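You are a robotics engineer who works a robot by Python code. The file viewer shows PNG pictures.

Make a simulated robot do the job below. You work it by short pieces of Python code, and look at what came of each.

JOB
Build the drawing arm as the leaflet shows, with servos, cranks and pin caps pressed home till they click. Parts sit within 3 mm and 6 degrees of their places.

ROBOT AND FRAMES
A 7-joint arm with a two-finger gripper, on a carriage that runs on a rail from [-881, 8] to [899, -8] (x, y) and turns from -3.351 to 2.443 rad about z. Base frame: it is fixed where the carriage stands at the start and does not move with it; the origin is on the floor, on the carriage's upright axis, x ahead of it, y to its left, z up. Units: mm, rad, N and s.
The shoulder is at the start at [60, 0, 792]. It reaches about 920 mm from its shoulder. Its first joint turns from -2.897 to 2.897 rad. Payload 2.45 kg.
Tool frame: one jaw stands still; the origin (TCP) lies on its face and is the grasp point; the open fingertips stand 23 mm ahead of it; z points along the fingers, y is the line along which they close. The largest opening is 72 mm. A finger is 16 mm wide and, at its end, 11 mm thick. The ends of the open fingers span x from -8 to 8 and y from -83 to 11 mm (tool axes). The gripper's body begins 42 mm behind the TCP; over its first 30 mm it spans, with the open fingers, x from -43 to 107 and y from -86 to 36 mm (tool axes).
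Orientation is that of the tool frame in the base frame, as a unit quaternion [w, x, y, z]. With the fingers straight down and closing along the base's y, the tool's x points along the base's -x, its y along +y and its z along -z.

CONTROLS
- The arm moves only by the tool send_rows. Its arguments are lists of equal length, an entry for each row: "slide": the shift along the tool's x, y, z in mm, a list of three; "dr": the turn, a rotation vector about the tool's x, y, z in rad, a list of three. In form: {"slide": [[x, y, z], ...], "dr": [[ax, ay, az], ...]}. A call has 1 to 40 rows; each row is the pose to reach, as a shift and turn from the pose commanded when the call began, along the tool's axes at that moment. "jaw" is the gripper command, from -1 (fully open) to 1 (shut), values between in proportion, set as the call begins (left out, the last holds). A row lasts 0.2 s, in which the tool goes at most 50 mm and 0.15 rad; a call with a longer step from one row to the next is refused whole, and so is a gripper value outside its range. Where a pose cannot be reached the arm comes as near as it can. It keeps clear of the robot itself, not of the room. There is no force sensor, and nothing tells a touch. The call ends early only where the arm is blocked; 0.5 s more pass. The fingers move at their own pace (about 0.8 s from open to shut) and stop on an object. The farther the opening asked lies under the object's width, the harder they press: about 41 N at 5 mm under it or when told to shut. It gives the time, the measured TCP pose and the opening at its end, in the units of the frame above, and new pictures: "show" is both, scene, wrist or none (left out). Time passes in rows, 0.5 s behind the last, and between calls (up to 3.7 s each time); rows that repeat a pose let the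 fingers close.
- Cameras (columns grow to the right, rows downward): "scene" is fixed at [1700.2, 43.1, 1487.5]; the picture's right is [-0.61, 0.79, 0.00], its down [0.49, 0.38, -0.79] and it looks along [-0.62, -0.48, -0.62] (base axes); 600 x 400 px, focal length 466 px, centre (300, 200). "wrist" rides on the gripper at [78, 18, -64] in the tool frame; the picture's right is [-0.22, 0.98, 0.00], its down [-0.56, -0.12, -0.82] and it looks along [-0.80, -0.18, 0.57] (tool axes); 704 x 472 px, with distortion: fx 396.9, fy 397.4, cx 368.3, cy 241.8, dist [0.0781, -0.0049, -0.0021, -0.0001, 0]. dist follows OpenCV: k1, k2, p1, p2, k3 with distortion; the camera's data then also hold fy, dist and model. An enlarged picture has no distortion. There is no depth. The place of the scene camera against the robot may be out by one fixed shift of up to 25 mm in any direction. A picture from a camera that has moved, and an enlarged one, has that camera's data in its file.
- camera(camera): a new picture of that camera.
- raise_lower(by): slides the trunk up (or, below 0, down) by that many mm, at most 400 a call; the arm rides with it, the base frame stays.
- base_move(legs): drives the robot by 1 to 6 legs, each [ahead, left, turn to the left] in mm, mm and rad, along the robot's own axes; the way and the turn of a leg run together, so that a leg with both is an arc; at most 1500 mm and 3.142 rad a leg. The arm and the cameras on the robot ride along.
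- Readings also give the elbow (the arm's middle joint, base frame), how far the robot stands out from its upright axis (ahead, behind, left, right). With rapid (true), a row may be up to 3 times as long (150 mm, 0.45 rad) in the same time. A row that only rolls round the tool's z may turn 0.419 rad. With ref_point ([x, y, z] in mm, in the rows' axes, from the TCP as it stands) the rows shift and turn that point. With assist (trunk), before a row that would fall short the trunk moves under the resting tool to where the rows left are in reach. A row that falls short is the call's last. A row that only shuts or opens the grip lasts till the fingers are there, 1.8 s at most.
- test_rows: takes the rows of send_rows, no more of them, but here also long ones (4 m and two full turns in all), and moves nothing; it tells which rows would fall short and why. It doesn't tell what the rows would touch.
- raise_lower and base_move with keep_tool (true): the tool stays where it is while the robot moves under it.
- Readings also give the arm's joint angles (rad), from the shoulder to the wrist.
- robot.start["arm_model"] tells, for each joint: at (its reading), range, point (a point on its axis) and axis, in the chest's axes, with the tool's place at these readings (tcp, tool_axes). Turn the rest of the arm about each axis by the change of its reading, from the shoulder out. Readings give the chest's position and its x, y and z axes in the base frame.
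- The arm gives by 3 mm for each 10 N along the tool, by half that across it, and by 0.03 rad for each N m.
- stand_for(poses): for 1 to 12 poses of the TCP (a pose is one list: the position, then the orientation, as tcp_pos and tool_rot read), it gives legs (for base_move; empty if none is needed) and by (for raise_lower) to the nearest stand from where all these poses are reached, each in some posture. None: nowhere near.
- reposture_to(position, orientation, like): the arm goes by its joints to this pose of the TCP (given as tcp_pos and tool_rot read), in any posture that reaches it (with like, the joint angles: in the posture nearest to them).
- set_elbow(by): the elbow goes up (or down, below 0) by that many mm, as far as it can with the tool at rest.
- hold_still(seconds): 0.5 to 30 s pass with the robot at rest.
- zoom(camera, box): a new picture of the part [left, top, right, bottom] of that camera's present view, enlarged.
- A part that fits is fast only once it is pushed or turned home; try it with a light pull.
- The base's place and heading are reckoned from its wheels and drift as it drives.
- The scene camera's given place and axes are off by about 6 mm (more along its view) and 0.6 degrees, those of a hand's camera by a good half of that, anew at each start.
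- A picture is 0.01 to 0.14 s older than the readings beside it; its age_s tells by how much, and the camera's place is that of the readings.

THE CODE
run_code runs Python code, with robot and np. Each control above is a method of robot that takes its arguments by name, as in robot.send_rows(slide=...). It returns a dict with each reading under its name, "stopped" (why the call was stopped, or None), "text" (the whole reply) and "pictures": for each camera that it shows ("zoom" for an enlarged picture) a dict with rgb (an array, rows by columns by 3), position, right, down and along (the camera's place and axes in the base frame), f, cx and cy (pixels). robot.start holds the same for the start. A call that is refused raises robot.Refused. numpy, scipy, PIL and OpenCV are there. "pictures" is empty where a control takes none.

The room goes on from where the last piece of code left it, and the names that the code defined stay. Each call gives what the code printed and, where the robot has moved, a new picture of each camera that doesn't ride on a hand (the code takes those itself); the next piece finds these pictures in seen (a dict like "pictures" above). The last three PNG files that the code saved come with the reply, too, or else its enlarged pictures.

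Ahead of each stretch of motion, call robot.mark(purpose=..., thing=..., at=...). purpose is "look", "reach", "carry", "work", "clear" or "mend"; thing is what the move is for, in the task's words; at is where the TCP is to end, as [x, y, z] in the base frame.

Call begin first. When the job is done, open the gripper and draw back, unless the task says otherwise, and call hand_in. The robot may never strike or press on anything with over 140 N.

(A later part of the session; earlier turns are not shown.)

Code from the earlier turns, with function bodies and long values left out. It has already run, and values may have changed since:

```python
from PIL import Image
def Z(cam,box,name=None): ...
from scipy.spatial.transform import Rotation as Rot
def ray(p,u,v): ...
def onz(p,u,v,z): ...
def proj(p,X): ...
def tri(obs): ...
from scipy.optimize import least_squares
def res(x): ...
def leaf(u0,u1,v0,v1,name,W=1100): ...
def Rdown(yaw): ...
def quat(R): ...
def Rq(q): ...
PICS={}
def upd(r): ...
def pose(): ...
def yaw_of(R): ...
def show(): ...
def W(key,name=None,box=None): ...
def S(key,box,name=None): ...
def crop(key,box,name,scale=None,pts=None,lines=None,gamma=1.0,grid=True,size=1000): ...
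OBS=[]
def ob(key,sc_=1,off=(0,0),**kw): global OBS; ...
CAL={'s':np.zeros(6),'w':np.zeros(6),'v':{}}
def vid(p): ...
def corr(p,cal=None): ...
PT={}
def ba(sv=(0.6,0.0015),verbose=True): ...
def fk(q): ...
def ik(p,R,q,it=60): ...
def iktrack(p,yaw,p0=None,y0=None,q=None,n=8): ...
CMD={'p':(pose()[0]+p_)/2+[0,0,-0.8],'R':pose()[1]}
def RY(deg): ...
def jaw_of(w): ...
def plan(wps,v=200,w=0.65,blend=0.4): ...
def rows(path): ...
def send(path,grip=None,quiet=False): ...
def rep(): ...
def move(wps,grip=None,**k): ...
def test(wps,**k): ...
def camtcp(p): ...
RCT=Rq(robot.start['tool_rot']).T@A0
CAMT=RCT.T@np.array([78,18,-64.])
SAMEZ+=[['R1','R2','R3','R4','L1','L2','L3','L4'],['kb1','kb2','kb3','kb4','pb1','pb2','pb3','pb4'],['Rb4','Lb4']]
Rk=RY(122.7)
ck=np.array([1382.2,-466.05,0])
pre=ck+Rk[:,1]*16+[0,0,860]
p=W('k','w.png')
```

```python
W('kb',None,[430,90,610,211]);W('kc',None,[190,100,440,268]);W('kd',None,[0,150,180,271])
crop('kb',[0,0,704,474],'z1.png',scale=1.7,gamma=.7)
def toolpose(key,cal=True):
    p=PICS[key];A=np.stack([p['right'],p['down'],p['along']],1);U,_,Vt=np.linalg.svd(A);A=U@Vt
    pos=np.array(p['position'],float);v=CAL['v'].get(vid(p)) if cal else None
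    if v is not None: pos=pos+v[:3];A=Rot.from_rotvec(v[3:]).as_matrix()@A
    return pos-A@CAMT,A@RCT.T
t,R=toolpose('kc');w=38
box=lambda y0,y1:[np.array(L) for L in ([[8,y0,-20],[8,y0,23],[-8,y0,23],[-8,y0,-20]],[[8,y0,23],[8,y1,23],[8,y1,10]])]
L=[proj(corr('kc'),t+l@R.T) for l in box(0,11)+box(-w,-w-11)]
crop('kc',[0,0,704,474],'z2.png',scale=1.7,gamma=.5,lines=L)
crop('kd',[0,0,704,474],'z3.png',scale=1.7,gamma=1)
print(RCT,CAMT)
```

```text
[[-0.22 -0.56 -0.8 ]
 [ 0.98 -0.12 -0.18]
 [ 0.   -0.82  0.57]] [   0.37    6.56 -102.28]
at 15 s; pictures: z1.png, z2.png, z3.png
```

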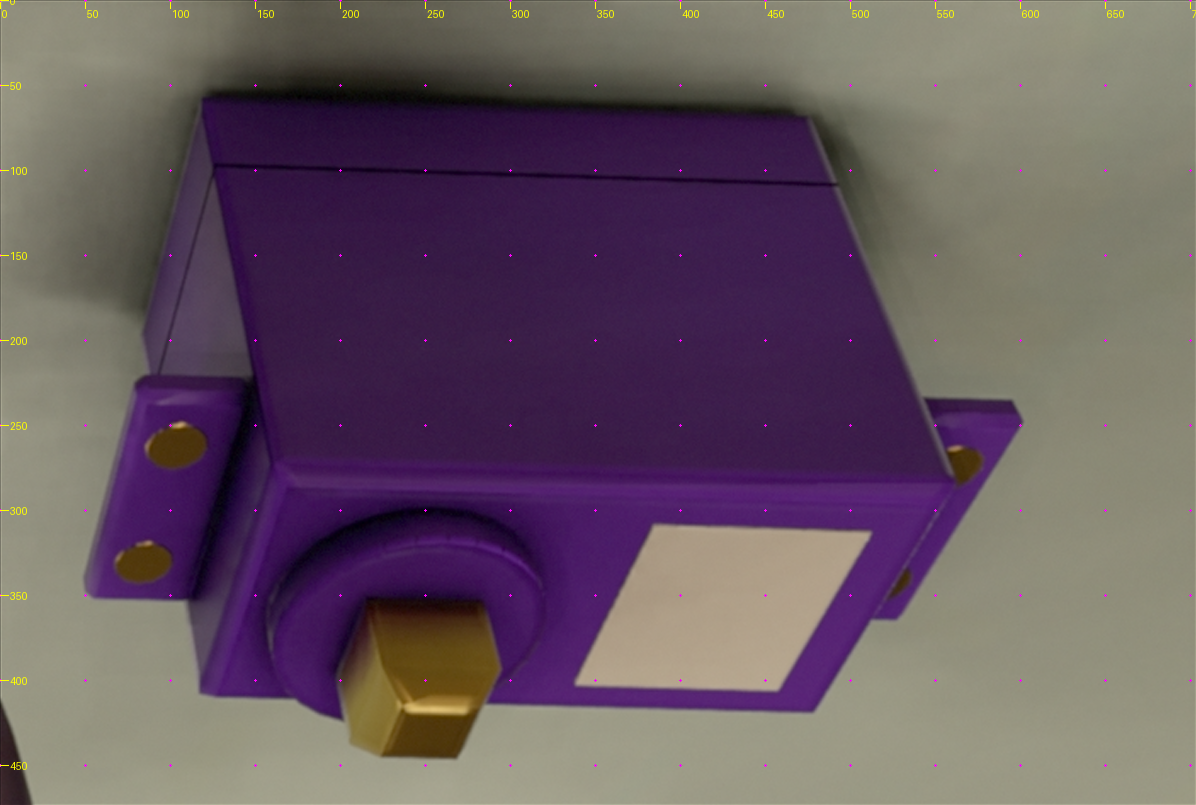

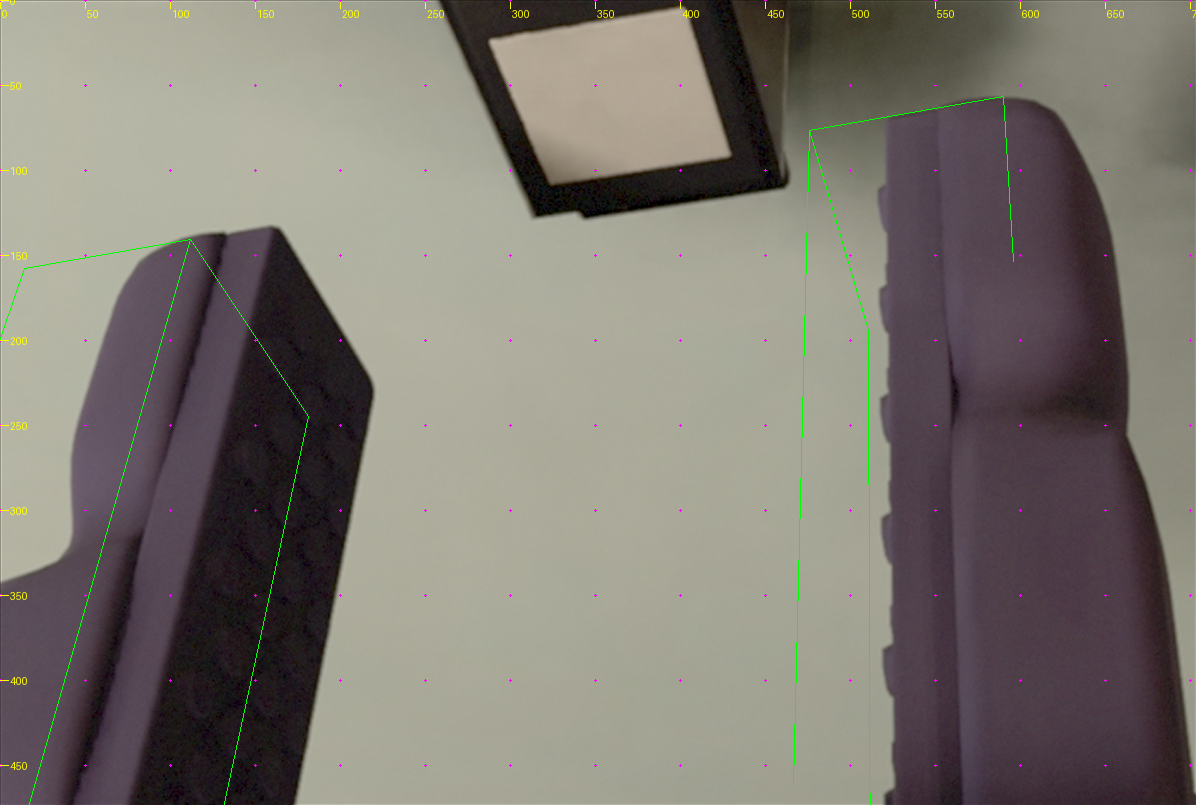

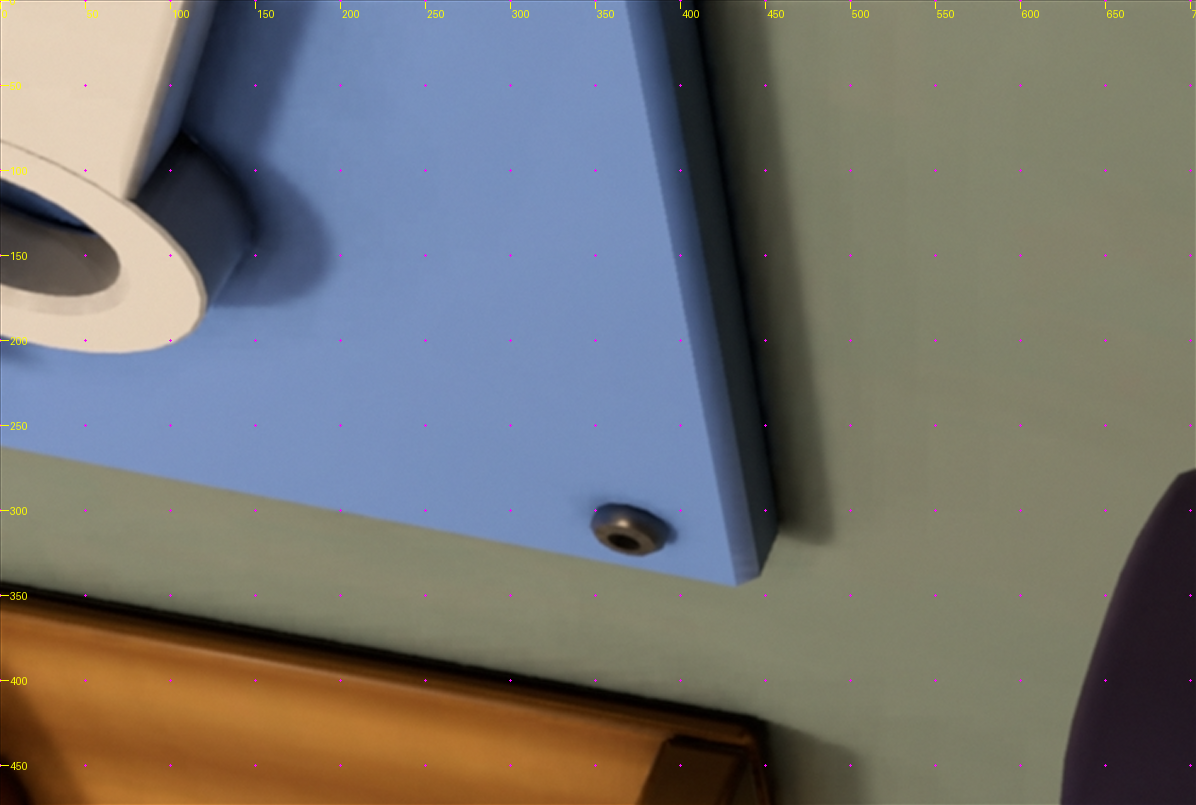

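```python
ob('ka',1.7,k1=(516,486),k2=(312,520),k3=(375,671),k4=(564,641),ke2=(198,52))
ob('kb',1.7,p1=(653,524),p2=(574,685),p3=(779,691),p4=(872,531),pe1=(176,445),pe2=(143,562),pb1=(202,99),pb4=(808,117),pb2=(143,333))
ob('kd',1.7,sBL=(626,540))
def tcam(key,cal=None):
    # the camera of a picture, in the tool frame
    cal=cal or CAL;p=dict(PICS[key]);c=cal['w'];A=RCT@Rot.from_rotvec(c[3:]).as_matrix()
    p['position']=np.array([78,18,-64.])+RCT@c[:3];p['right'],p['down'],p['along']=A.T;return p
FING=[('kc',[8,0.3,23],(888/1.7,121/1.7)),('kc',[8,-38.3,23],(274/1.7,227/1.7)),('kc',[-8,-38.3,23],(373/1.7,390/1.7))]
def fing(cal,P): return np.concatenate([(proj(tcam(k,cal),np.array(X))-uv)/PICS[k]['f']*115/0.4 for k,X,uv in FING])
EXTRA=[fing]
s=ba();print(fing(CAL,PT)*.4,tcam('kc')['position'])
for n in PT: print(n,PT[n])
print(toolpose('ka'))
```

```text
cost 76.8 scene [-11.89 -13.97  13.9    1.5   -2.37   2.31] wrist [-4.1   1.92 -2.37 -5.01  3.56 -4.15]
  view [ 962.3 -325.  1248.4] [ 0.56  0.13  0.31 -0.63  0.08 -0.16]
  view [1163.8 -324.  1063.4] [-0.92  0.17 -0.64 -0.57 -0.39 -0.09]
  view [1369.5 -380.8  922.5] [ 0.28 -0.3   0.27  0.97  0.06  0.7 ]
   ka rms 0.11 worst k4 0.15
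   kb rms 0.14 worst pb4 0.24
   kd rms 0.05 worst sBL 0.05
   o1a rms 0.46 worst tFL 1.06
   o1b rms 0.22 worst pb4 0.43
   o1c rms 0.14 worst blS 0.17
   o2a rms 0.25 worst L1 0.55
   o2b rms 0.16 worst pb1 0.45
   o2c rms 0.18 worst tFL 0.29
   s_bl rms 0.13 worst blS 0.15
   s_pl1 rms 0.41 worst L1 0.88
   s_pl2 rms 0.27 worst tFL 0.39
   s_serv rms 0.18 worst p3 0.41
[-0.1  -0.19 -0.21 -0.19  0.25  0.54] [ 79.71  14.2  -66.95]
k1 [1383.81 -463.12  812.55]
k2 [1371.73 -470.76  812.5 ]
k3 [1378.88 -482.    812.55]
k4 [1390.91 -474.25  812.66]
p1 [1463.38 -465.99  812.57]
p2 [1468.08 -479.44  812.58]
p3 [1480.42 -475.16  812.58]
p4 [1475.71 -461.8   812.55]
sBL [1289.48 -615.41  786.46]
sBR [1097.07 -613.27  786.54]
sFL [1290.88 -443.01  786.51]
tBL [1263.47 -532.7   820.2 ]
tBR [1124.22 -531.08  820.22]
tFL [1264.19 -441.27  820.14]
wlB [1254.82 -579.89  792.4 ]
wlS [1301.33 -458.28  792.48]
L1 [1209.45 -557.59  799.87]
L2 [1237.86 -557.84  799.89]
L3 [1237.48 -604.38  799.79]
L4 [1209.53 -603.8   799.82]
Lb4 [1214.92 -599.51  786.73]
R1 [1149.79 -556.77  799.92]
R2 [1177.89 -557.37  799.9 ]
R3 [1177.13 -603.83  799.8 ]
R4 [1149.43 -603.31  799.86]
Rb4 [1153.38 -598.89  786.49]
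blB [1365.54 -726.65  795.96]
blS [1477.54 -660.37  784.82]
kb1 [1373.98 -442.28  777.65]
kb2 [1357.3  -452.8   777.66]
kb3 [1378.68 -486.5   777.73]
ke1 [1367.81 -441.47  804.91]
ke2 [1359.19 -446.9   804.75]
pb1 [1440.74 -470.6   777.66]
pb2 [1447.2  -489.4   777.72]
pb4 [1478.67 -457.59  777.74]
pe1 [1438.32 -476.57  804.99]
pe2 [1441.46 -485.98  805.1 ]
(array([1397.26, -456.3 ,  858.79]), array([[-0.55,  0.84,  0.  ],
       [ 0.84,  0.55,  0.  ],
       [-0.  ,  0.  , -1.  ]]))
at 15 s; pictures: none, as the robot has not moved
```

```python
CMD['p']=CMD['p']+[1.6,0.8,-1.2];CMD['R']=Rot.from_rotvec([-.002,.001,.004]).as_matrix()@CMD['R']
ck=np.array([1376.3,-464.4,0]);Rk=RY(122.4)
g=ck+Rk[:,1]*10.7+[0,0,819]
move([(g+Rk[:,1]*4+[0,0,24],Rk,80),(g+Rk[:,1]*3+[0,0,2],Rk,70),(g,Rk,25)],blend=0.3)
def hold(n=1): return [(CMD['p'].copy(),CMD['R'].copy())]*n
def grip(w): return send(hold(1),w)
grip(0)
p=W('kg','w.png');print(camtcp(p)-CMD['p'])
W('kga',None,[200,90,440,251]);crop('kga',[0,0,704,474],'z1.png',scale=1.7,gamma=.7)
```

```text
t 15.7 cmd [1385.33 -458.67  819.  ] yaw 122.4 | read-cmd [ 0.37 -0.33  0.7 ] fk-cmd [-0.92 -1.28  1.57] rot mrad [ 3. -4. -5.] w 38.0 q [-0.175, 0.901, -0.005, 1.414, -0.246, 0.963, 0.014]
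t 16.5 cmd [1385.33 -458.67  819.  ] yaw 122.4 | read-cmd [ 0.27 -0.53  0.8 ] fk-cmd [-1.1  -1.01  1.57] rot mrad [-0. -4. -5.] w 18.9 q [-0.175, 0.901, -0.005, 1.414, -0.246, 0.965, 0.014]
[-0.36 -0.91  2.3 ]
at 17 s; pictures: scene, w.png, z1.png
```

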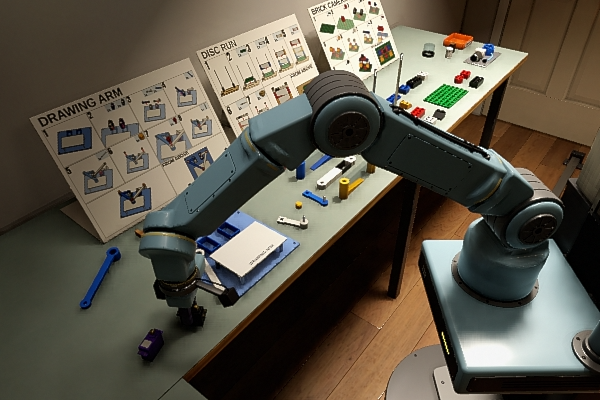

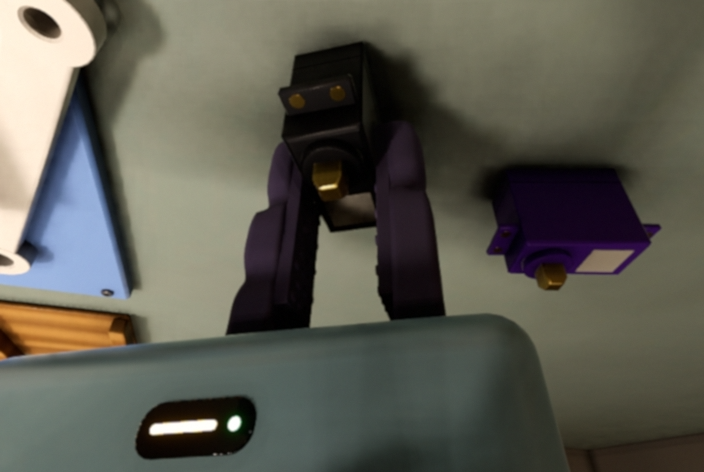

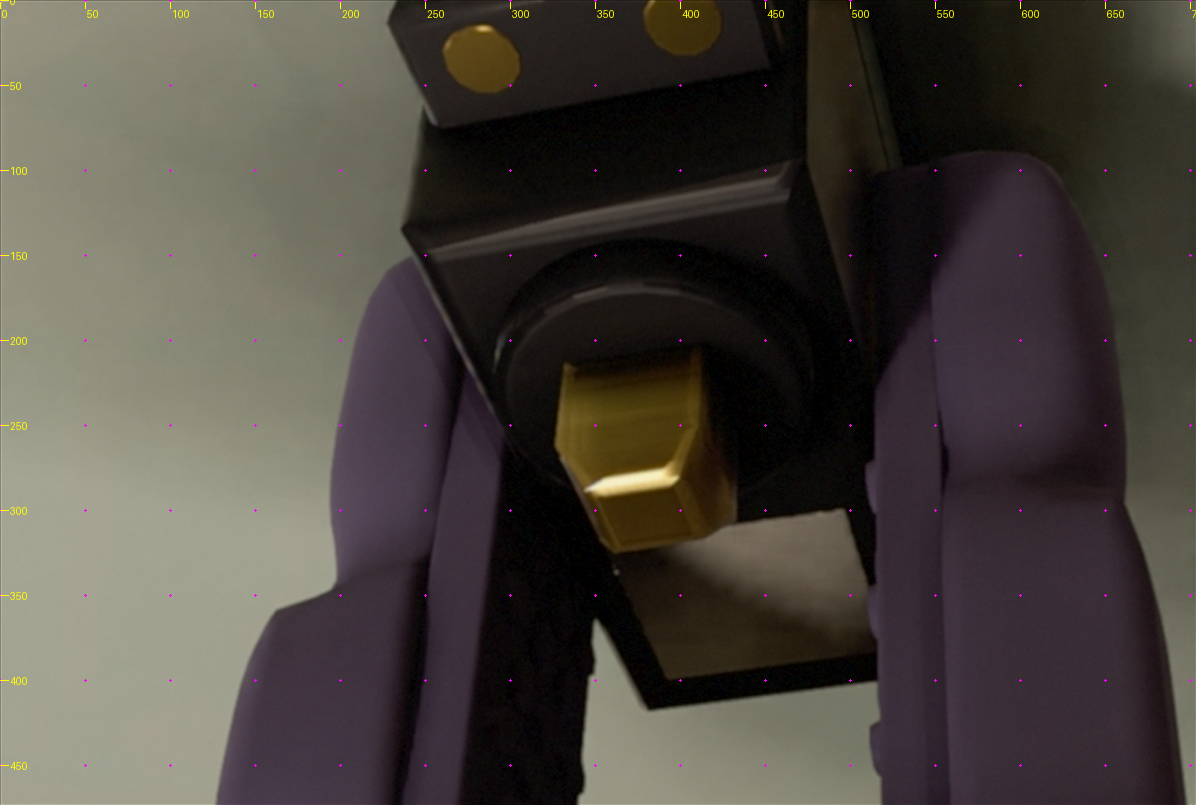

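```python
cL=np.array([1223.6,-580.9,0]);RP=RY(269.45)
hov=cL+RP[:,1]*9.6+[0,0,853]
wps=[(CMD['p']+[0,0,45],None,120),(CMD['p']+[-30,-15,78],RY(150)),(hov+[8,0,42],RY(262)),(hov+[0,0,20],RP,100),(hov,RP,70)]
test(wps)
robot.mark(purpose='carry',thing='black servo',at=list(hov+[0,0,-25]))
move(wps,w=0.7)
p=W('kh','w.png');print(camtcp(p)-CMD['p'])
W('kha',None,[210,0,450,161]);crop('kha',[0,0,704,474],'z1.png',scale=1.7,gamma=.6)
S('s_kh',[165,205,265,272]);crop('s_kh',[0,0,600,400],'z2.png',scale=2,gamma=.7)
```

```text
every row is in reach
t 21.7 cmd [1214.   -580.81  853.  ] yaw -90.6 | read-cmd [ 0.3   0.01 -1.  ] fk-cmd [-0.51 -0.29  2.37] rot mrad [ -0.  -3. -10.] w 18.9 q [0.487, 0.892, 0.536, 1.45, -0.81, 1.101, -2.566]
[-0.81 -0.9   2.4 ]
at 22 s; pictures: scene, w.png, z1.png, z2.png
```

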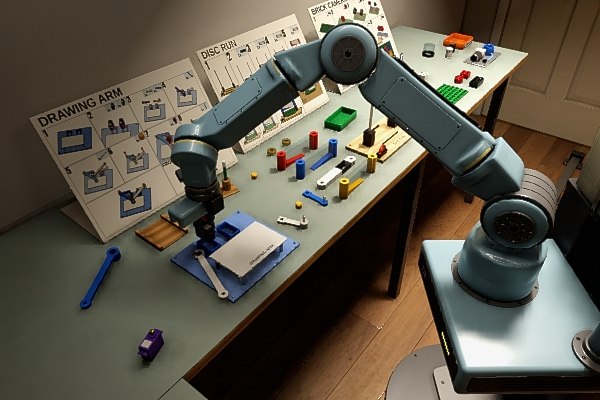

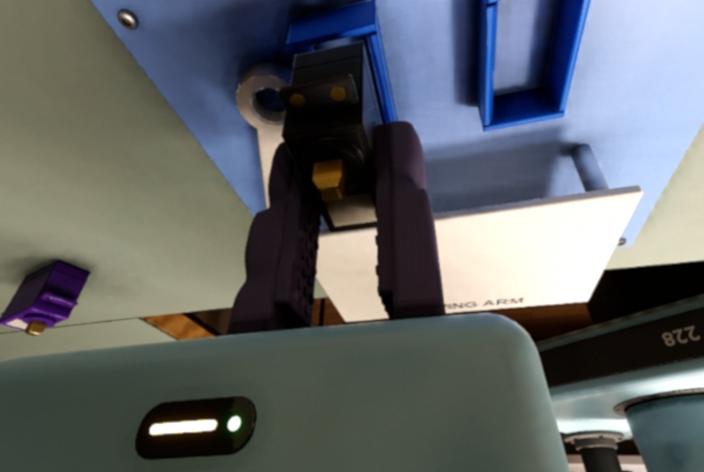

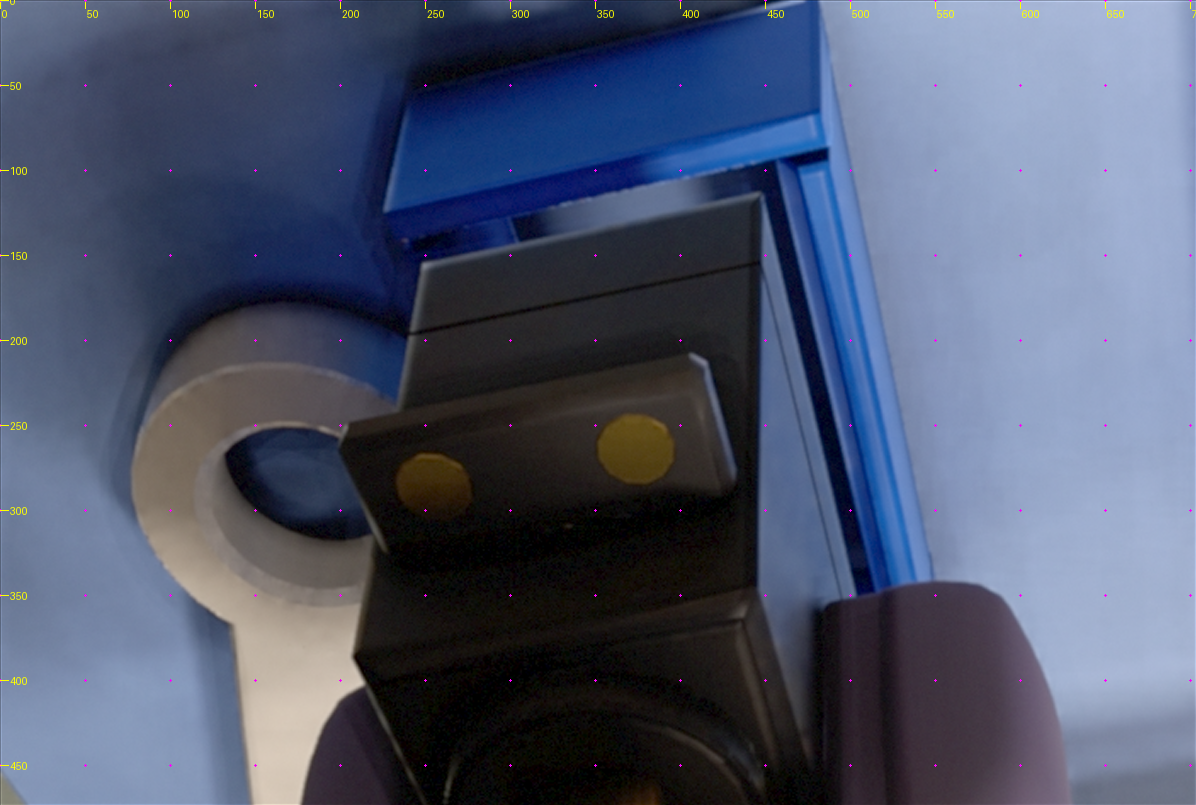

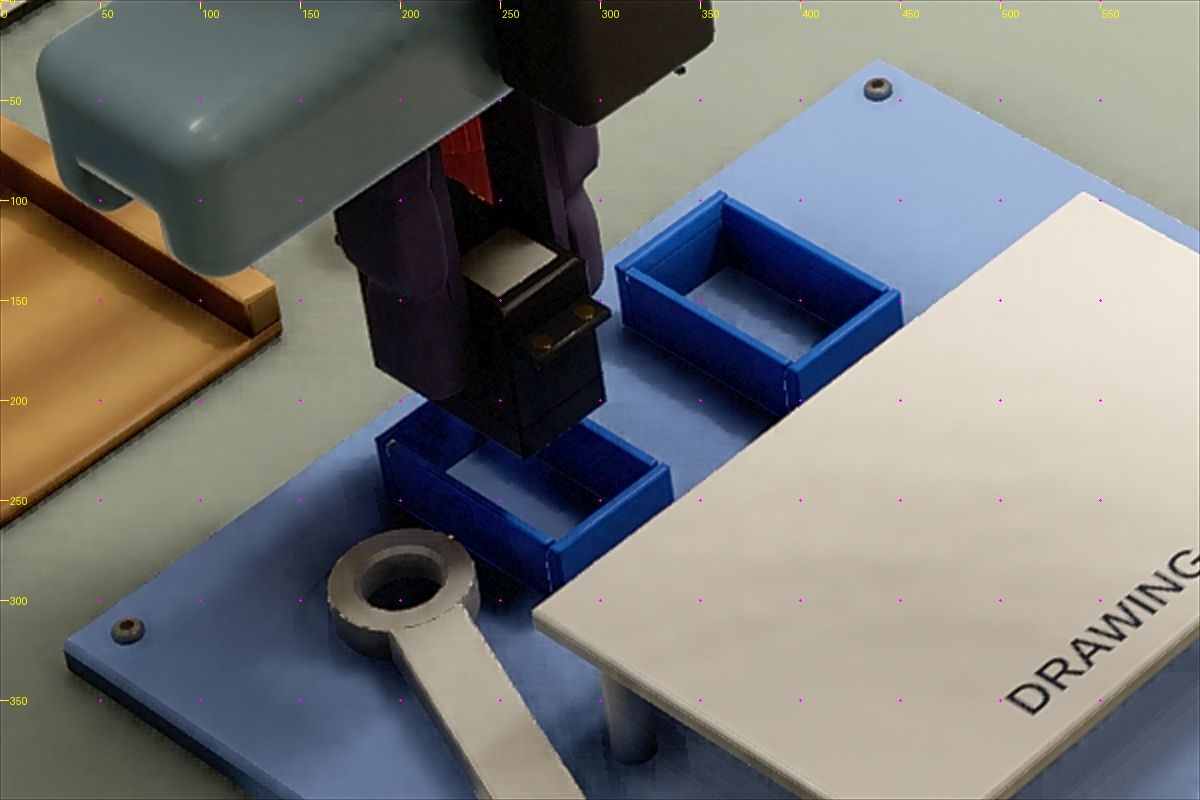

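```python
W('khb',None,[440,0,660,148]);W('khc',None,[70,0,190,80]);W('khd',None,[540,130,700,237]);W('khe',None,[0,245,140,339])
crop('khb',[0,0,704,474],'z1.png',scale=1.7,gamma=.7)
def mosaic(items,name,cols=2):
    ims=[crop(k,b,None,scale=s,gamma=g) for k,b,s,g in items]
    w=max(i.width for i in ims);h=max(i.height for i in ims);M=Image.new('RGB',(w*cols,h*int(np.ceil(len(ims)/cols))))
    for j,i in enumerate(ims): M.paste(i,((j%cols)*w,(j//cols)*h))
    M.save(name)
crop('khc',[0,0,704,474],'z2.png',scale=1,gamma=.7)
crop('khd',[0,0,704,474],'z3.png',scale=1.7,gamma=1)
```

```text
at 22 s; pictures: z1.png, z2.png, z3.png
```

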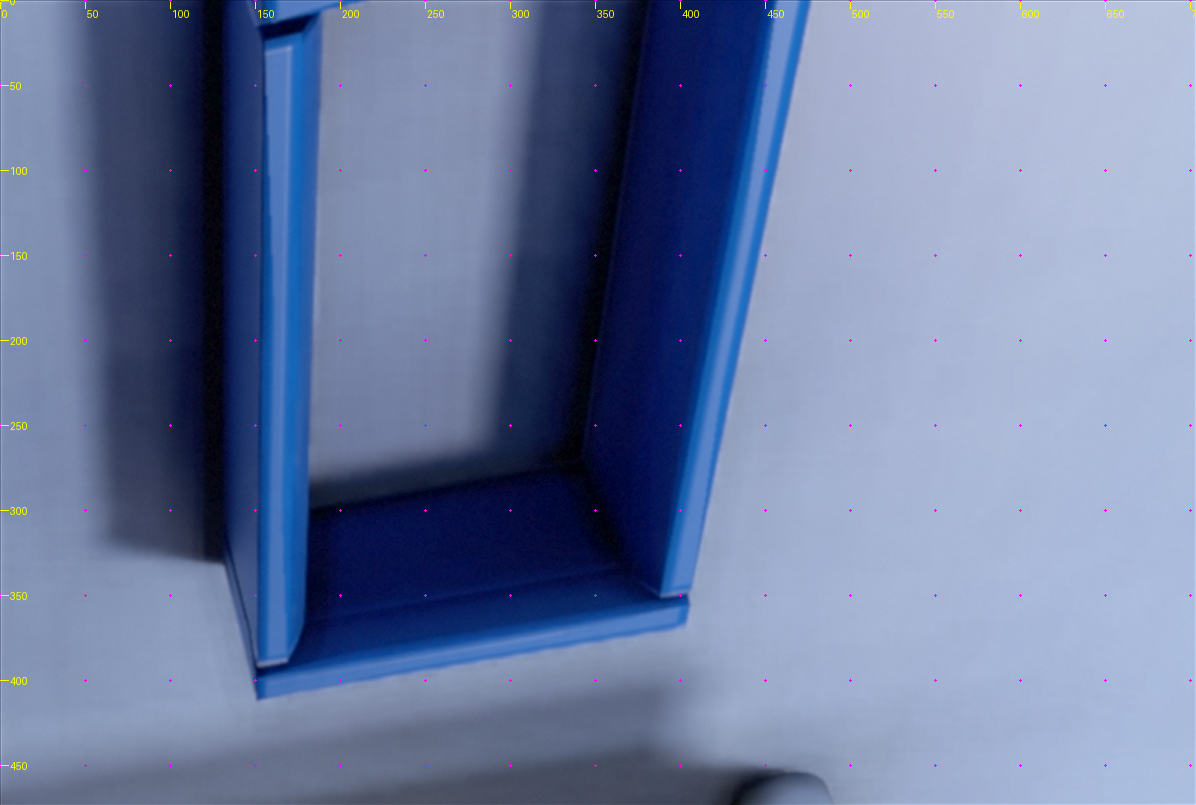

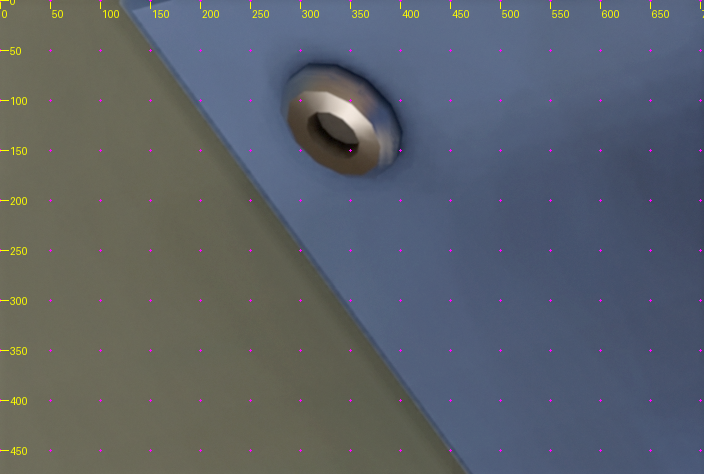

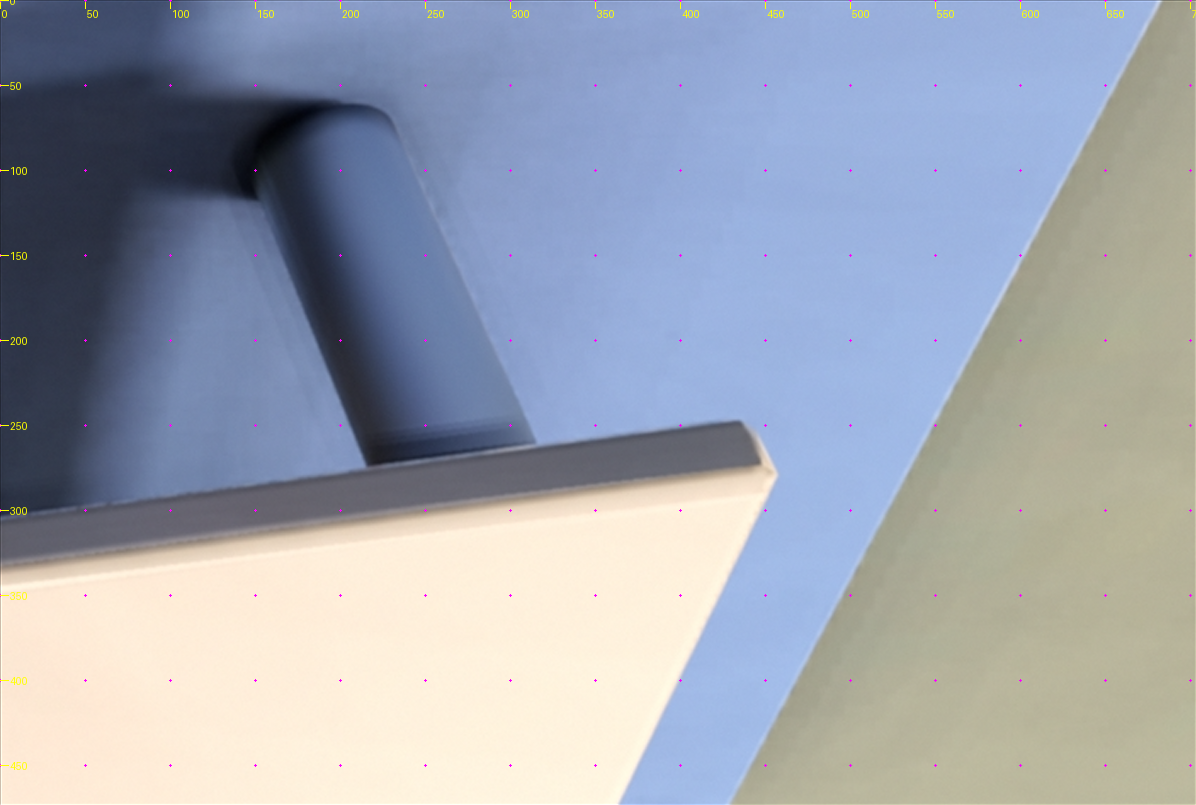

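```python
ob('khb',1.7,R1=(688,622),R2=(256,698));ob('khc',sBL=(333,135));ob('khd',1.7,tBR=(773,475))
ob('kha',1.7,L3=(384,215),L4=(820,117))
s=ba()
for n in ['sBL','sBR','sFL','tBR','L1','L2','L3','L4','R1','R2','R3','R4','kb1','p1','p2','p3','p4','k1']: print(n,PT[n])
# servo model from the black one on the table
o=(PT['kb1']+PT['kb3'])/2;ex=(PT['k1']+PT['k2']-PT['k3']-PT['k4']);ex[2]=0;ex/=np.linalg.norm(ex);ez=np.array([0,0,1.]);ey=np.cross(ez,ex);B=np.stack([ex,ey,ez],1)
for n in ['k1','k2','k3','k4','ke1','ke2','kb1','kb2','kb3']: print(n,(PT[n]-o)@B)
SV=dict(l1=[-3.8,-7.15,35],l2=[-3.8,7.15,35],l3=[-17,7.15,35],l4=[-17,-7.15,35],e1=[23.9,-5,27.2],e2=[23.9,5,27.2],e3=[-23.9,5,27.2],e4=[-23.9,-5,27.2],b1=[20,-10,0],b2=[20,10,0],b3=[-20,10,0],b4=[-20,-10,0])
def fitpose(model,obs,x0,prior=None):
    # x: position, rotation vector applied to yaw
    def T(x): return x[:3],Rot.from_rotvec([x[4],x[5],0]).as_matrix()@Rot.from_rotvec([0,0,x[3]]).as_matrix()
    def f(x):
        t,R=T(x);r=[]
        for n,k,u,v in obs:
            c=corr(k);X=t+R@np.array(model[n],float);r.append((proj(c,X)-[u,v])*((X-c['position'])@c['along'])/c['f'])
        r.append(x[4:6]*(prior or 5));return np.concatenate(r)
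    s=least_squares(f,np.array(x0,float));print('pos',s.x[:3],'yaw %.2f'%np.degrees(s.x[3]),'tilt deg',np.degrees(s.x[4:]),'res',s.fun);return T(s.x)
def O_(key,sc_,**kw): return [(n,key,u/sc_,v/sc_) for n,(u,v) in kw.items()]
t,R=fitpose(SV,O_('kha',1.7,e1=(636,449),e2=(434,486),b1=(762,193),b2=(421,263))+O_('s_kh',2,e3=(541,343),e4=(585,313),l4=(557,257),l3=(498,294),l1=(509,228),b3=(524,459),b4=(606,401)),[1223,-581,812,-np.pi/2,0,0])
print('pocket',np.mean([PT['L%d'%i] for i in (1,2,3,4)],0),np.mean([PT['R%d'%i] for i in (1,2,3,4)],0));print(toolpose('kha'))
```

```text
cost 84.7 scene [-12.84 -11.71  15.88   1.36  -2.46   2.92] wrist [-3.6   2.5  -5.3  -5.23  4.14 -4.56]
  view [ 962.3 -325.  1248.4] [ 0.88  0.11  0.19 -0.63 -0.09 -0.2 ]
  view [1163.8 -324.  1063.4] [-0.9   0.3  -0.51 -0.81 -0.48 -0.24]
  view [1194.  -659.5  919.3] [-0.14 -0.31 -0.27 -0.63  0.04  0.44]
  view [1369.5 -380.8  922.5] [ 0.16 -0.09  0.59  0.96  0.02  0.56]
   ka rms 0.11 worst k4 0.15
   kb rms 0.14 worst pb4 0.24
   kd rms 0.06 worst sBL 0.06
   kha rms 0.08 worst L4 0.10
   khb rms 0.12 worst R2 0.16
   khc rms 0.04 worst sBL 0.04
   khd rms 0.07 worst tBR 0.07
   o1a rms 0.47 worst tFL 1.04
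   o1b rms 0.22 worst pb4 0.44
   o1c rms 0.15 worst blS 0.17
   o2a rms 0.26 worst L1 0.54
   o2b rms 0.16 worst pb1 0.44
   o2c rms 0.18 worst tFL 0.29
   s_bl rms 0.14 worst blS 0.15
   s_pl1 rms 0.41 worst L1 0.88
   s_pl2 rms 0.25 worst tFL 0.35
   s_serv rms 0.18 worst p3 0.41
sBL [1289.39 -612.71  789.24]
sBR [1097.12 -610.84  789.27]
sFL [1290.59 -440.66  789.22]
tBR [1124.22 -528.81  822.72]
L1 [1209.33 -555.22  802.5 ]
L2 [1237.72 -555.44  802.52]
L3 [1237.37 -602.12  802.36]
L4 [1209.39 -601.8   802.28]
R1 [1149.7  -554.36  802.58]
R2 [1177.8  -554.63  802.76]
R3 [1177.07 -601.43  802.43]
R4 [1149.39 -600.93  802.49]
kb1 [1373.64 -439.93  780.29]
p1 [1462.98 -463.55  815.18]
p2 [1467.68 -476.99  815.19]
p3 [1480.01 -472.7   815.2 ]
p4 [1475.29 -459.36  815.16]
k1 [1383.48 -460.73  815.16]
k1 [-2.93 -6.99 34.83]
k2 [-2.89  7.29 34.77]
k3 [-16.2    7.29  34.83]
k4 [-16.13  -7.    34.94]
ke1 [23.9  -5.13 27.19]
ke2 [23.94  5.05 27.02]
kb1 [19.9  -9.88 -0.04]
kb2 [19.99  9.82 -0.02]
kb3 [-19.9    9.88   0.04]
pos [1222.77 -585.06  815.04] yaw -91.72 tilt deg [ 0.32 -0.05] res [-0.09 -0.07 -0.11 -0.13 -0.02  0.16  0.04 -0.02 -0.15 -0.26 -0.41 -0.17  0.53 -0.12  0.15  0.73  0.13 -0.45 -0.16  0.2   0.08 -0.    0.03 -0.  ]
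pocket [1223.45 -578.64  802.42] [1163.49 -577.84  802.57]
(array([1213.02, -582.05,  855.08]), array([[-0.02, -1.  , -0.  ],
       [-1.  ,  0.02,  0.  ],
       [-0.  ,  0.  , -1.  ]]))
at 22 s; pictures: none, as the robot has not moved
```

```python
SV.update(l1=[-2.9,-7.15,34.85],l2=[-2.9,7.15,34.85],l3=[-16.15,7.15,34.85],l4=[-16.15,-7.15,34.85],b1=[19.9,-9.9,0],b2=[19.9,9.9,0],b3=[-19.9,9.9,0],b4=[-19.9,-9.9,0])
t,R=fitpose(SV,O_('kha',1.7,e1=(636,449),e2=(434,486),b1=(762,193),b2=(421,263))+O_('s_kh',2,e3=(541,343),e4=(585,313),l4=(557,257),l3=(498,294),l1=(509,228),b3=(524,459),b4=(606,401)),[1223,-581,812,-np.pi/2,0,0])
def shifted(d,dyaw=0,about=None,dR=None):
    # commanded pose after moving the held point 'about' by d and turning about it
    Q=Rot.from_rotvec([0,0,np.radians(dyaw)]).as_matrix() if dR is None else dR
    a=CMD['p'] if about is None else np.array(about,float)
    return a+Q@(CMD['p']-a)+np.array(d,float),Q@CMD['R']
pk=np.array([1223.45,-578.64,805.0])
P,Rr=shifted(pk-t,-90.55-yaw_of(R),t)
move([(P+[0,0,4],Rr,30),(P,Rr,20)],blend=0.2)
W('kh2a',None,[210,0,450,161]);crop('kh2a',[0,0,704,474],'z1.png',scale=1.7,gamma=.6);print(toolpose('kh2a')[0]-CMD['p'])
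S('s_kh2',[165,205,265,272]);crop('s_kh2',[150,100,400,320],'z2.png',scale=4,gamma=.6)
```

```text
pos [1222.7  -585.17  814.87] yaw -91.53 tilt deg [-0.1  -0.28] res [ 0.02 -0.05  0.01 -0.05 -0.13  0.1   0.13 -0.01  0.16 -0.12 -0.13 -0.01  0.28 -0.21 -0.06  0.6  -0.19 -0.61 -0.07  0.2  -0.03  0.13 -0.01 -0.02]
t 22.8 cmd [1214.67 -574.42  843.13] yaw -89.6 | read-cmd [-1.77  0.12  0.47] fk-cmd [-2.11  0.31  0.72] rot mrad [ 1. -1. -2.] w 18.9 q [0.487, 0.897, 0.534, 1.484, -0.813, 1.063, -2.553]
[-0.21 -0.33  1.  ]
at 23 s; pictures: scene, z1.png, z2.png
```

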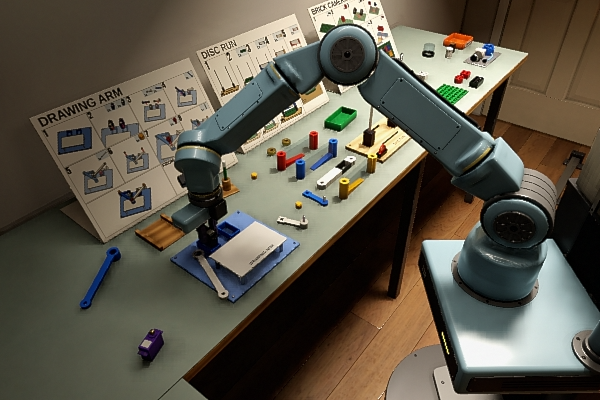

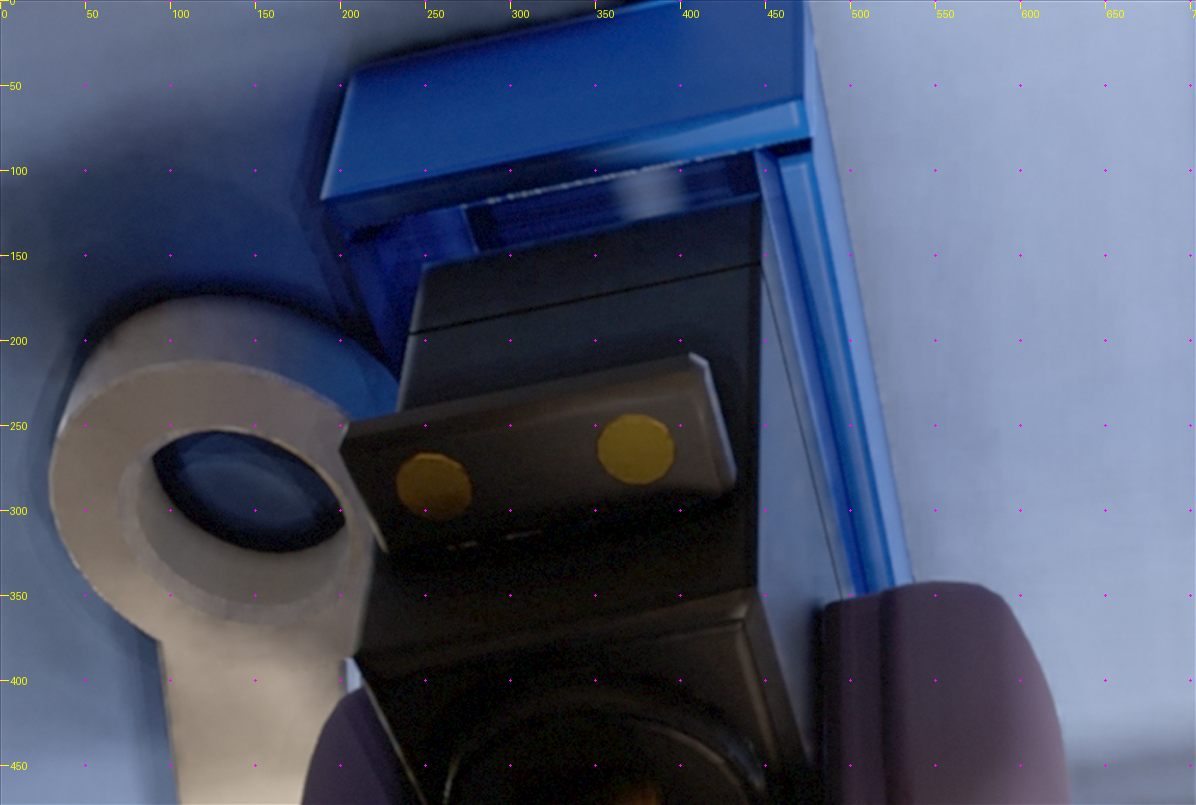

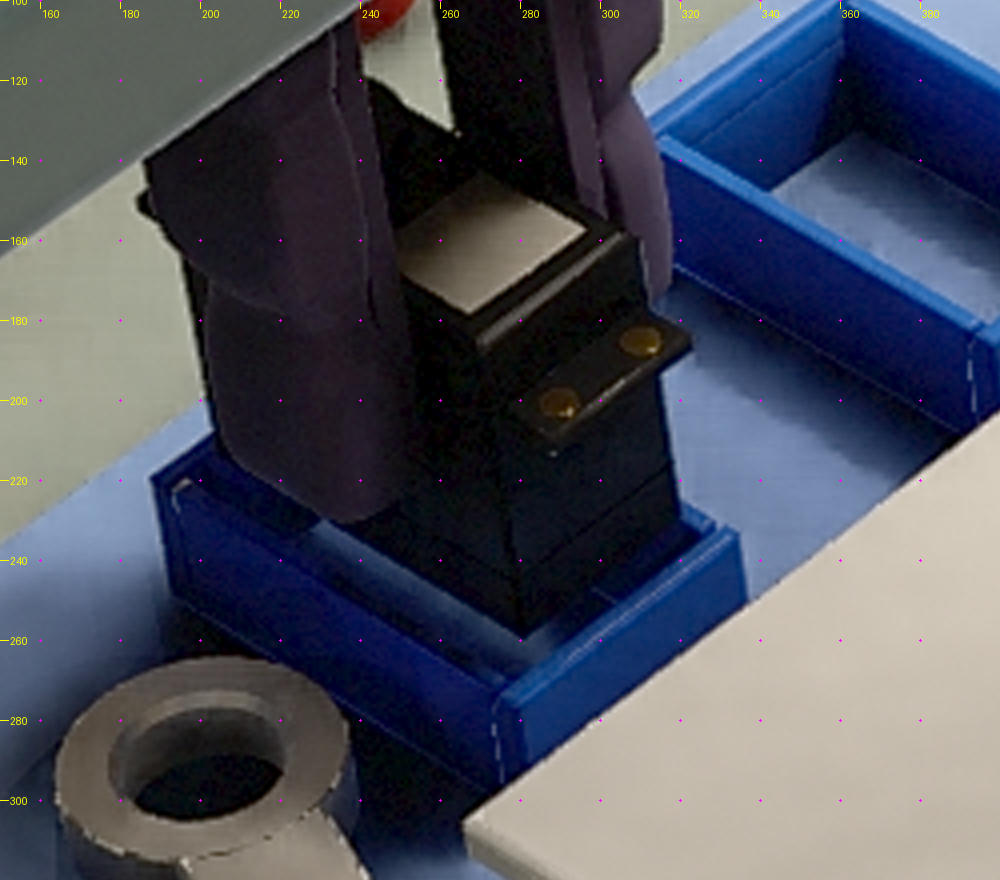

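```python
def locview(keys,sv=(0.7,0.0012)):
    O=[o for o in OBS if o[1] in keys and o[0] in PT];v=vid(PICS[keys[0]])
    def f(x):
        cal=dict(CAL);cal['v']={v:x};r=[]
        for n,k,u,w_ in O:
            c=corr(k,cal);r.append((proj(c,PT[n])-[u,w_])*((PT[n]-c['position'])@c['along'])/c['f']/0.2)
        r.append(x/([sv[0]]*3+[sv[1]]*3));return np.concatenate(r)
    s=least_squares(f,np.zeros(6),x_scale=[1,1,1,.001,.001,.001]);CAL['v'][v]=s.x;print('view corr',s.x*[1,1,1,1e3,1e3,1e3],'res',s.fun[:-6]*.2)
def Oc(key,sc_,off,**kw): return [(n,key,u/sc_+off[0],v/sc_+off[1]) for n,(u,v) in kw.items()]
ob('kh2a',1.7,L3=(321,200),L4=(802,101));locview(['kh2a'])
t,R=fitpose(SV,O_('kh2a',1.7,e1=(636,449),e2=(434,486),b1=(762,193),b2=(421,263))+Oc('s_kh2',4,(150,100),e3=(560,404),e4=(640,341),l4=(588,230),l3=(469,315),b3=(524,635),b4=(682,520)),[1223,-581,812,-np.pi/2,0,0])
print(t-pk)
```

```text
view corr [-1.34 -0.42 -0.21 -0.17  0.46  0.14] res [-0.05 -0.04  0.15 -0.01]
pos [1222.59 -578.28  804.09] yaw -90.06 tilt deg [ 0.03 -0.23] res [ 0.02 -0.08 -0.02 -0.03 -0.09  0.06  0.13  0.05 -0.06 -0.09  0.11  0.13 -0.01 -0.04  0.08  0.04 -0.14  0.21 -0.03 -0.26  0.   -0.02]
[-0.86  0.36 -0.91]
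at 23 s; pictures: none, as the robot has not moved
```

```python
robot.mark(purpose='work',thing='black servo',at=list(CMD['p']+[0,0,-18]))
P,Rr=shifted([0.8,-0.3,0],-0.4,t)
z0=CMD['p'][2]
move([(P+[0,0,-2],Rr,15),(P+[0,0,-21],Rr,22)],blend=0.2)
def chk_servo(key):
    W(key,None,[210,0,450,161]);print('cam-cmd',toolpose(key)[0]-CMD['p'],'z',toolpose(key)[0][2])
    crop(key,[0,0,704,474],'z1.png',scale=1.7,gamma=.6)
    S('s_'+key,[165,205,265,272]);crop('s_'+key,[150,100,400,320],'z2.png',scale=4,gamma=.6)
chk_servo('ki')
```

```text
t 24.5 cmd [1215.5  -574.67  822.13] yaw -90.0 | read-cmd [-0.5  -0.13  4.77] fk-cmd [-0.81  0.16  6.24] rot mrad [ 0.  0. -5.] w 18.9 q [0.478, 0.922, 0.524, 1.484, -0.817, 1.033, -2.525]
cam-cmd [-0.47  1.13  7.94] z 830.0630942245687
at 25 s; pictures: scene, z1.png, z2.png
```

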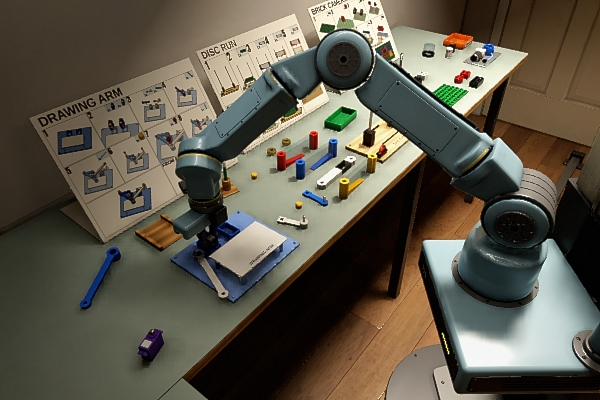

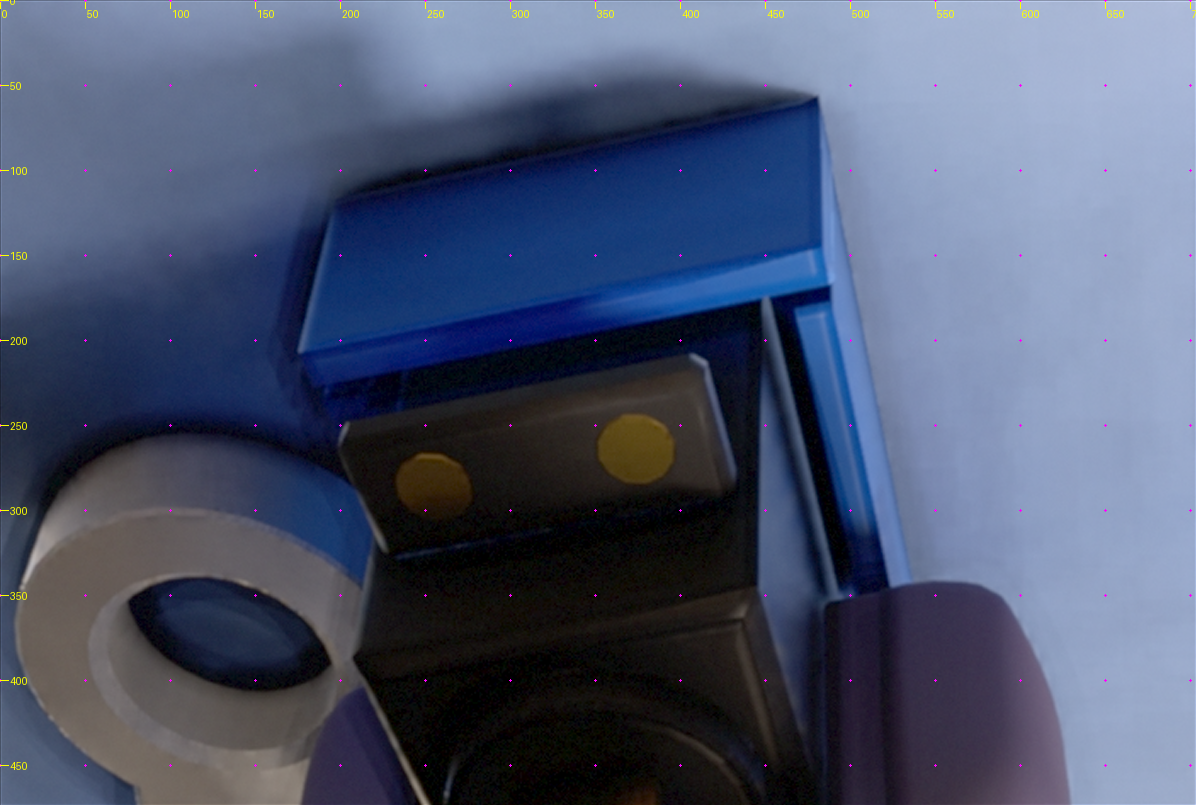

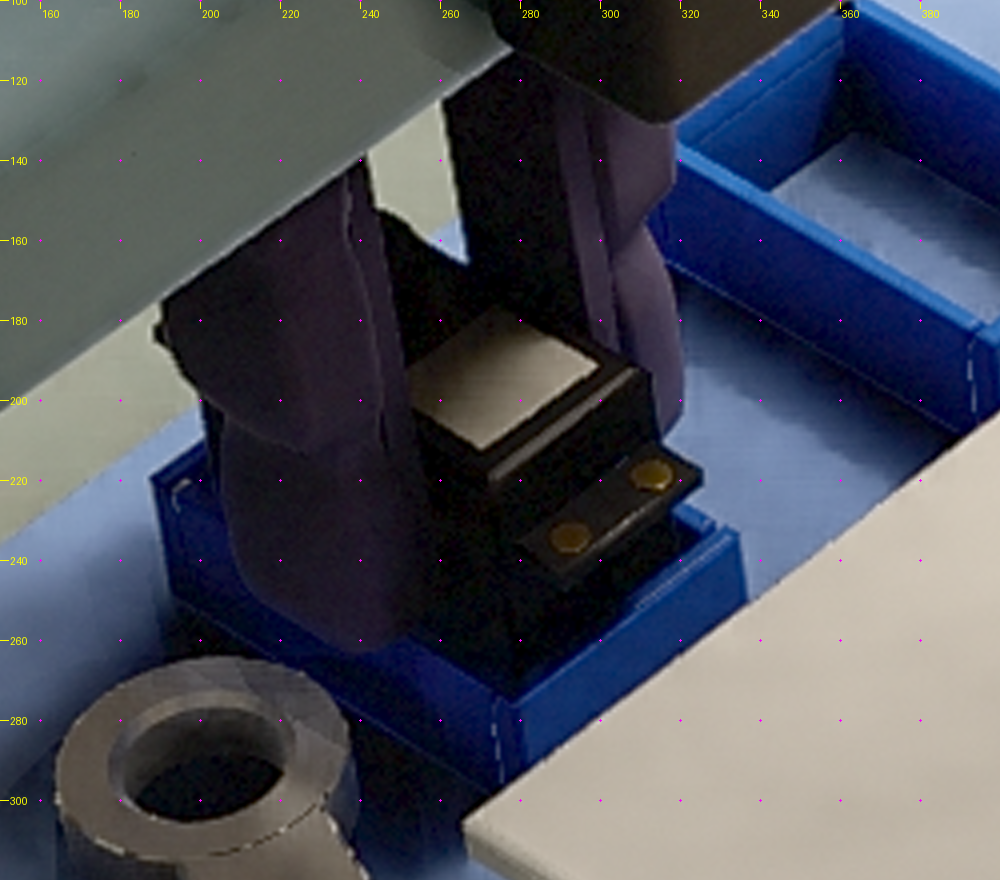

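```python
ob('ki',1.7,L3=(299,352),L4=(821,247));locview(['ki'])
t,R=fitpose(SV,O_('ki',1.7,e1=(636,449),e2=(434,486))+Oc('s_ki',4,(150,100),e3=(570,538),e4=(652,475),l4=(600,366),l3=(481,449)),[1223,-581,790,-np.pi/2,0,0],prior=50)
def zon(key,u,v,xy):
    o,d=ray(corr(key),u,v);s=((np.array(xy[:2])-o[:2])@d[:2])/(d[:2]@d[:2]);X=o+s*d;return X[2].round(2),np.linalg.norm(X[:2]-np.array(xy[:2])).round(2)
print('plate top',zon('ki',818/1.7,96/1.7,PT['L4']),zon('khb',224/1.7,562/1.7,PT['R2']),zon('s_ki',150+173/4,100+595/4,PT['L3']),PT['Lb4'],PT['Rb4'],PT['wlB'])
```

```text
view corr [-0.83 -1.48 -0.91 -0.56  0.31 -0.  ] res [-0.03 -0.09  0.07 -0.05]
pos [1223.64 -577.99  789.01] yaw -90.51 tilt deg [ 0.   -0.02] res [ 0.01 -0.01  0.01  0.02  0.   -0.07 -0.02  0.12 -0.07 -0.16  0.06  0.13  0.   -0.02]
plate top (np.float64(787.58), np.float64(0.1)) (np.float64(788.2), np.float64(0.06)) (np.float64(787.39), np.float64(0.0)) [1214.83 -597.11  789.38] [1153.35 -596.51  789.14] [1254.68 -577.47  795.03]
at 25 s; pictures: none, as the robot has not moved
```

```python
move([(CMD['p']+[0,0,-8],None,16)],blend=0.2)
chk_servo('kj')
```

```text
t 25.5 cmd [1215.5  -574.67  814.13] yaw -90.0 | read-cmd [-0.5  -0.13 12.67] fk-cmd [-0.47 -0.69 14.15] rot mrad [ 0. -3. -5.] w 18.9 q [0.478, 0.923, 0.524, 1.482, -0.817, 1.031, -2.525]
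cam-cmd [-0.5   1.11 15.85] z 829.9818627139608
at 26 s; pictures: scene, z1.png, z2.png
```

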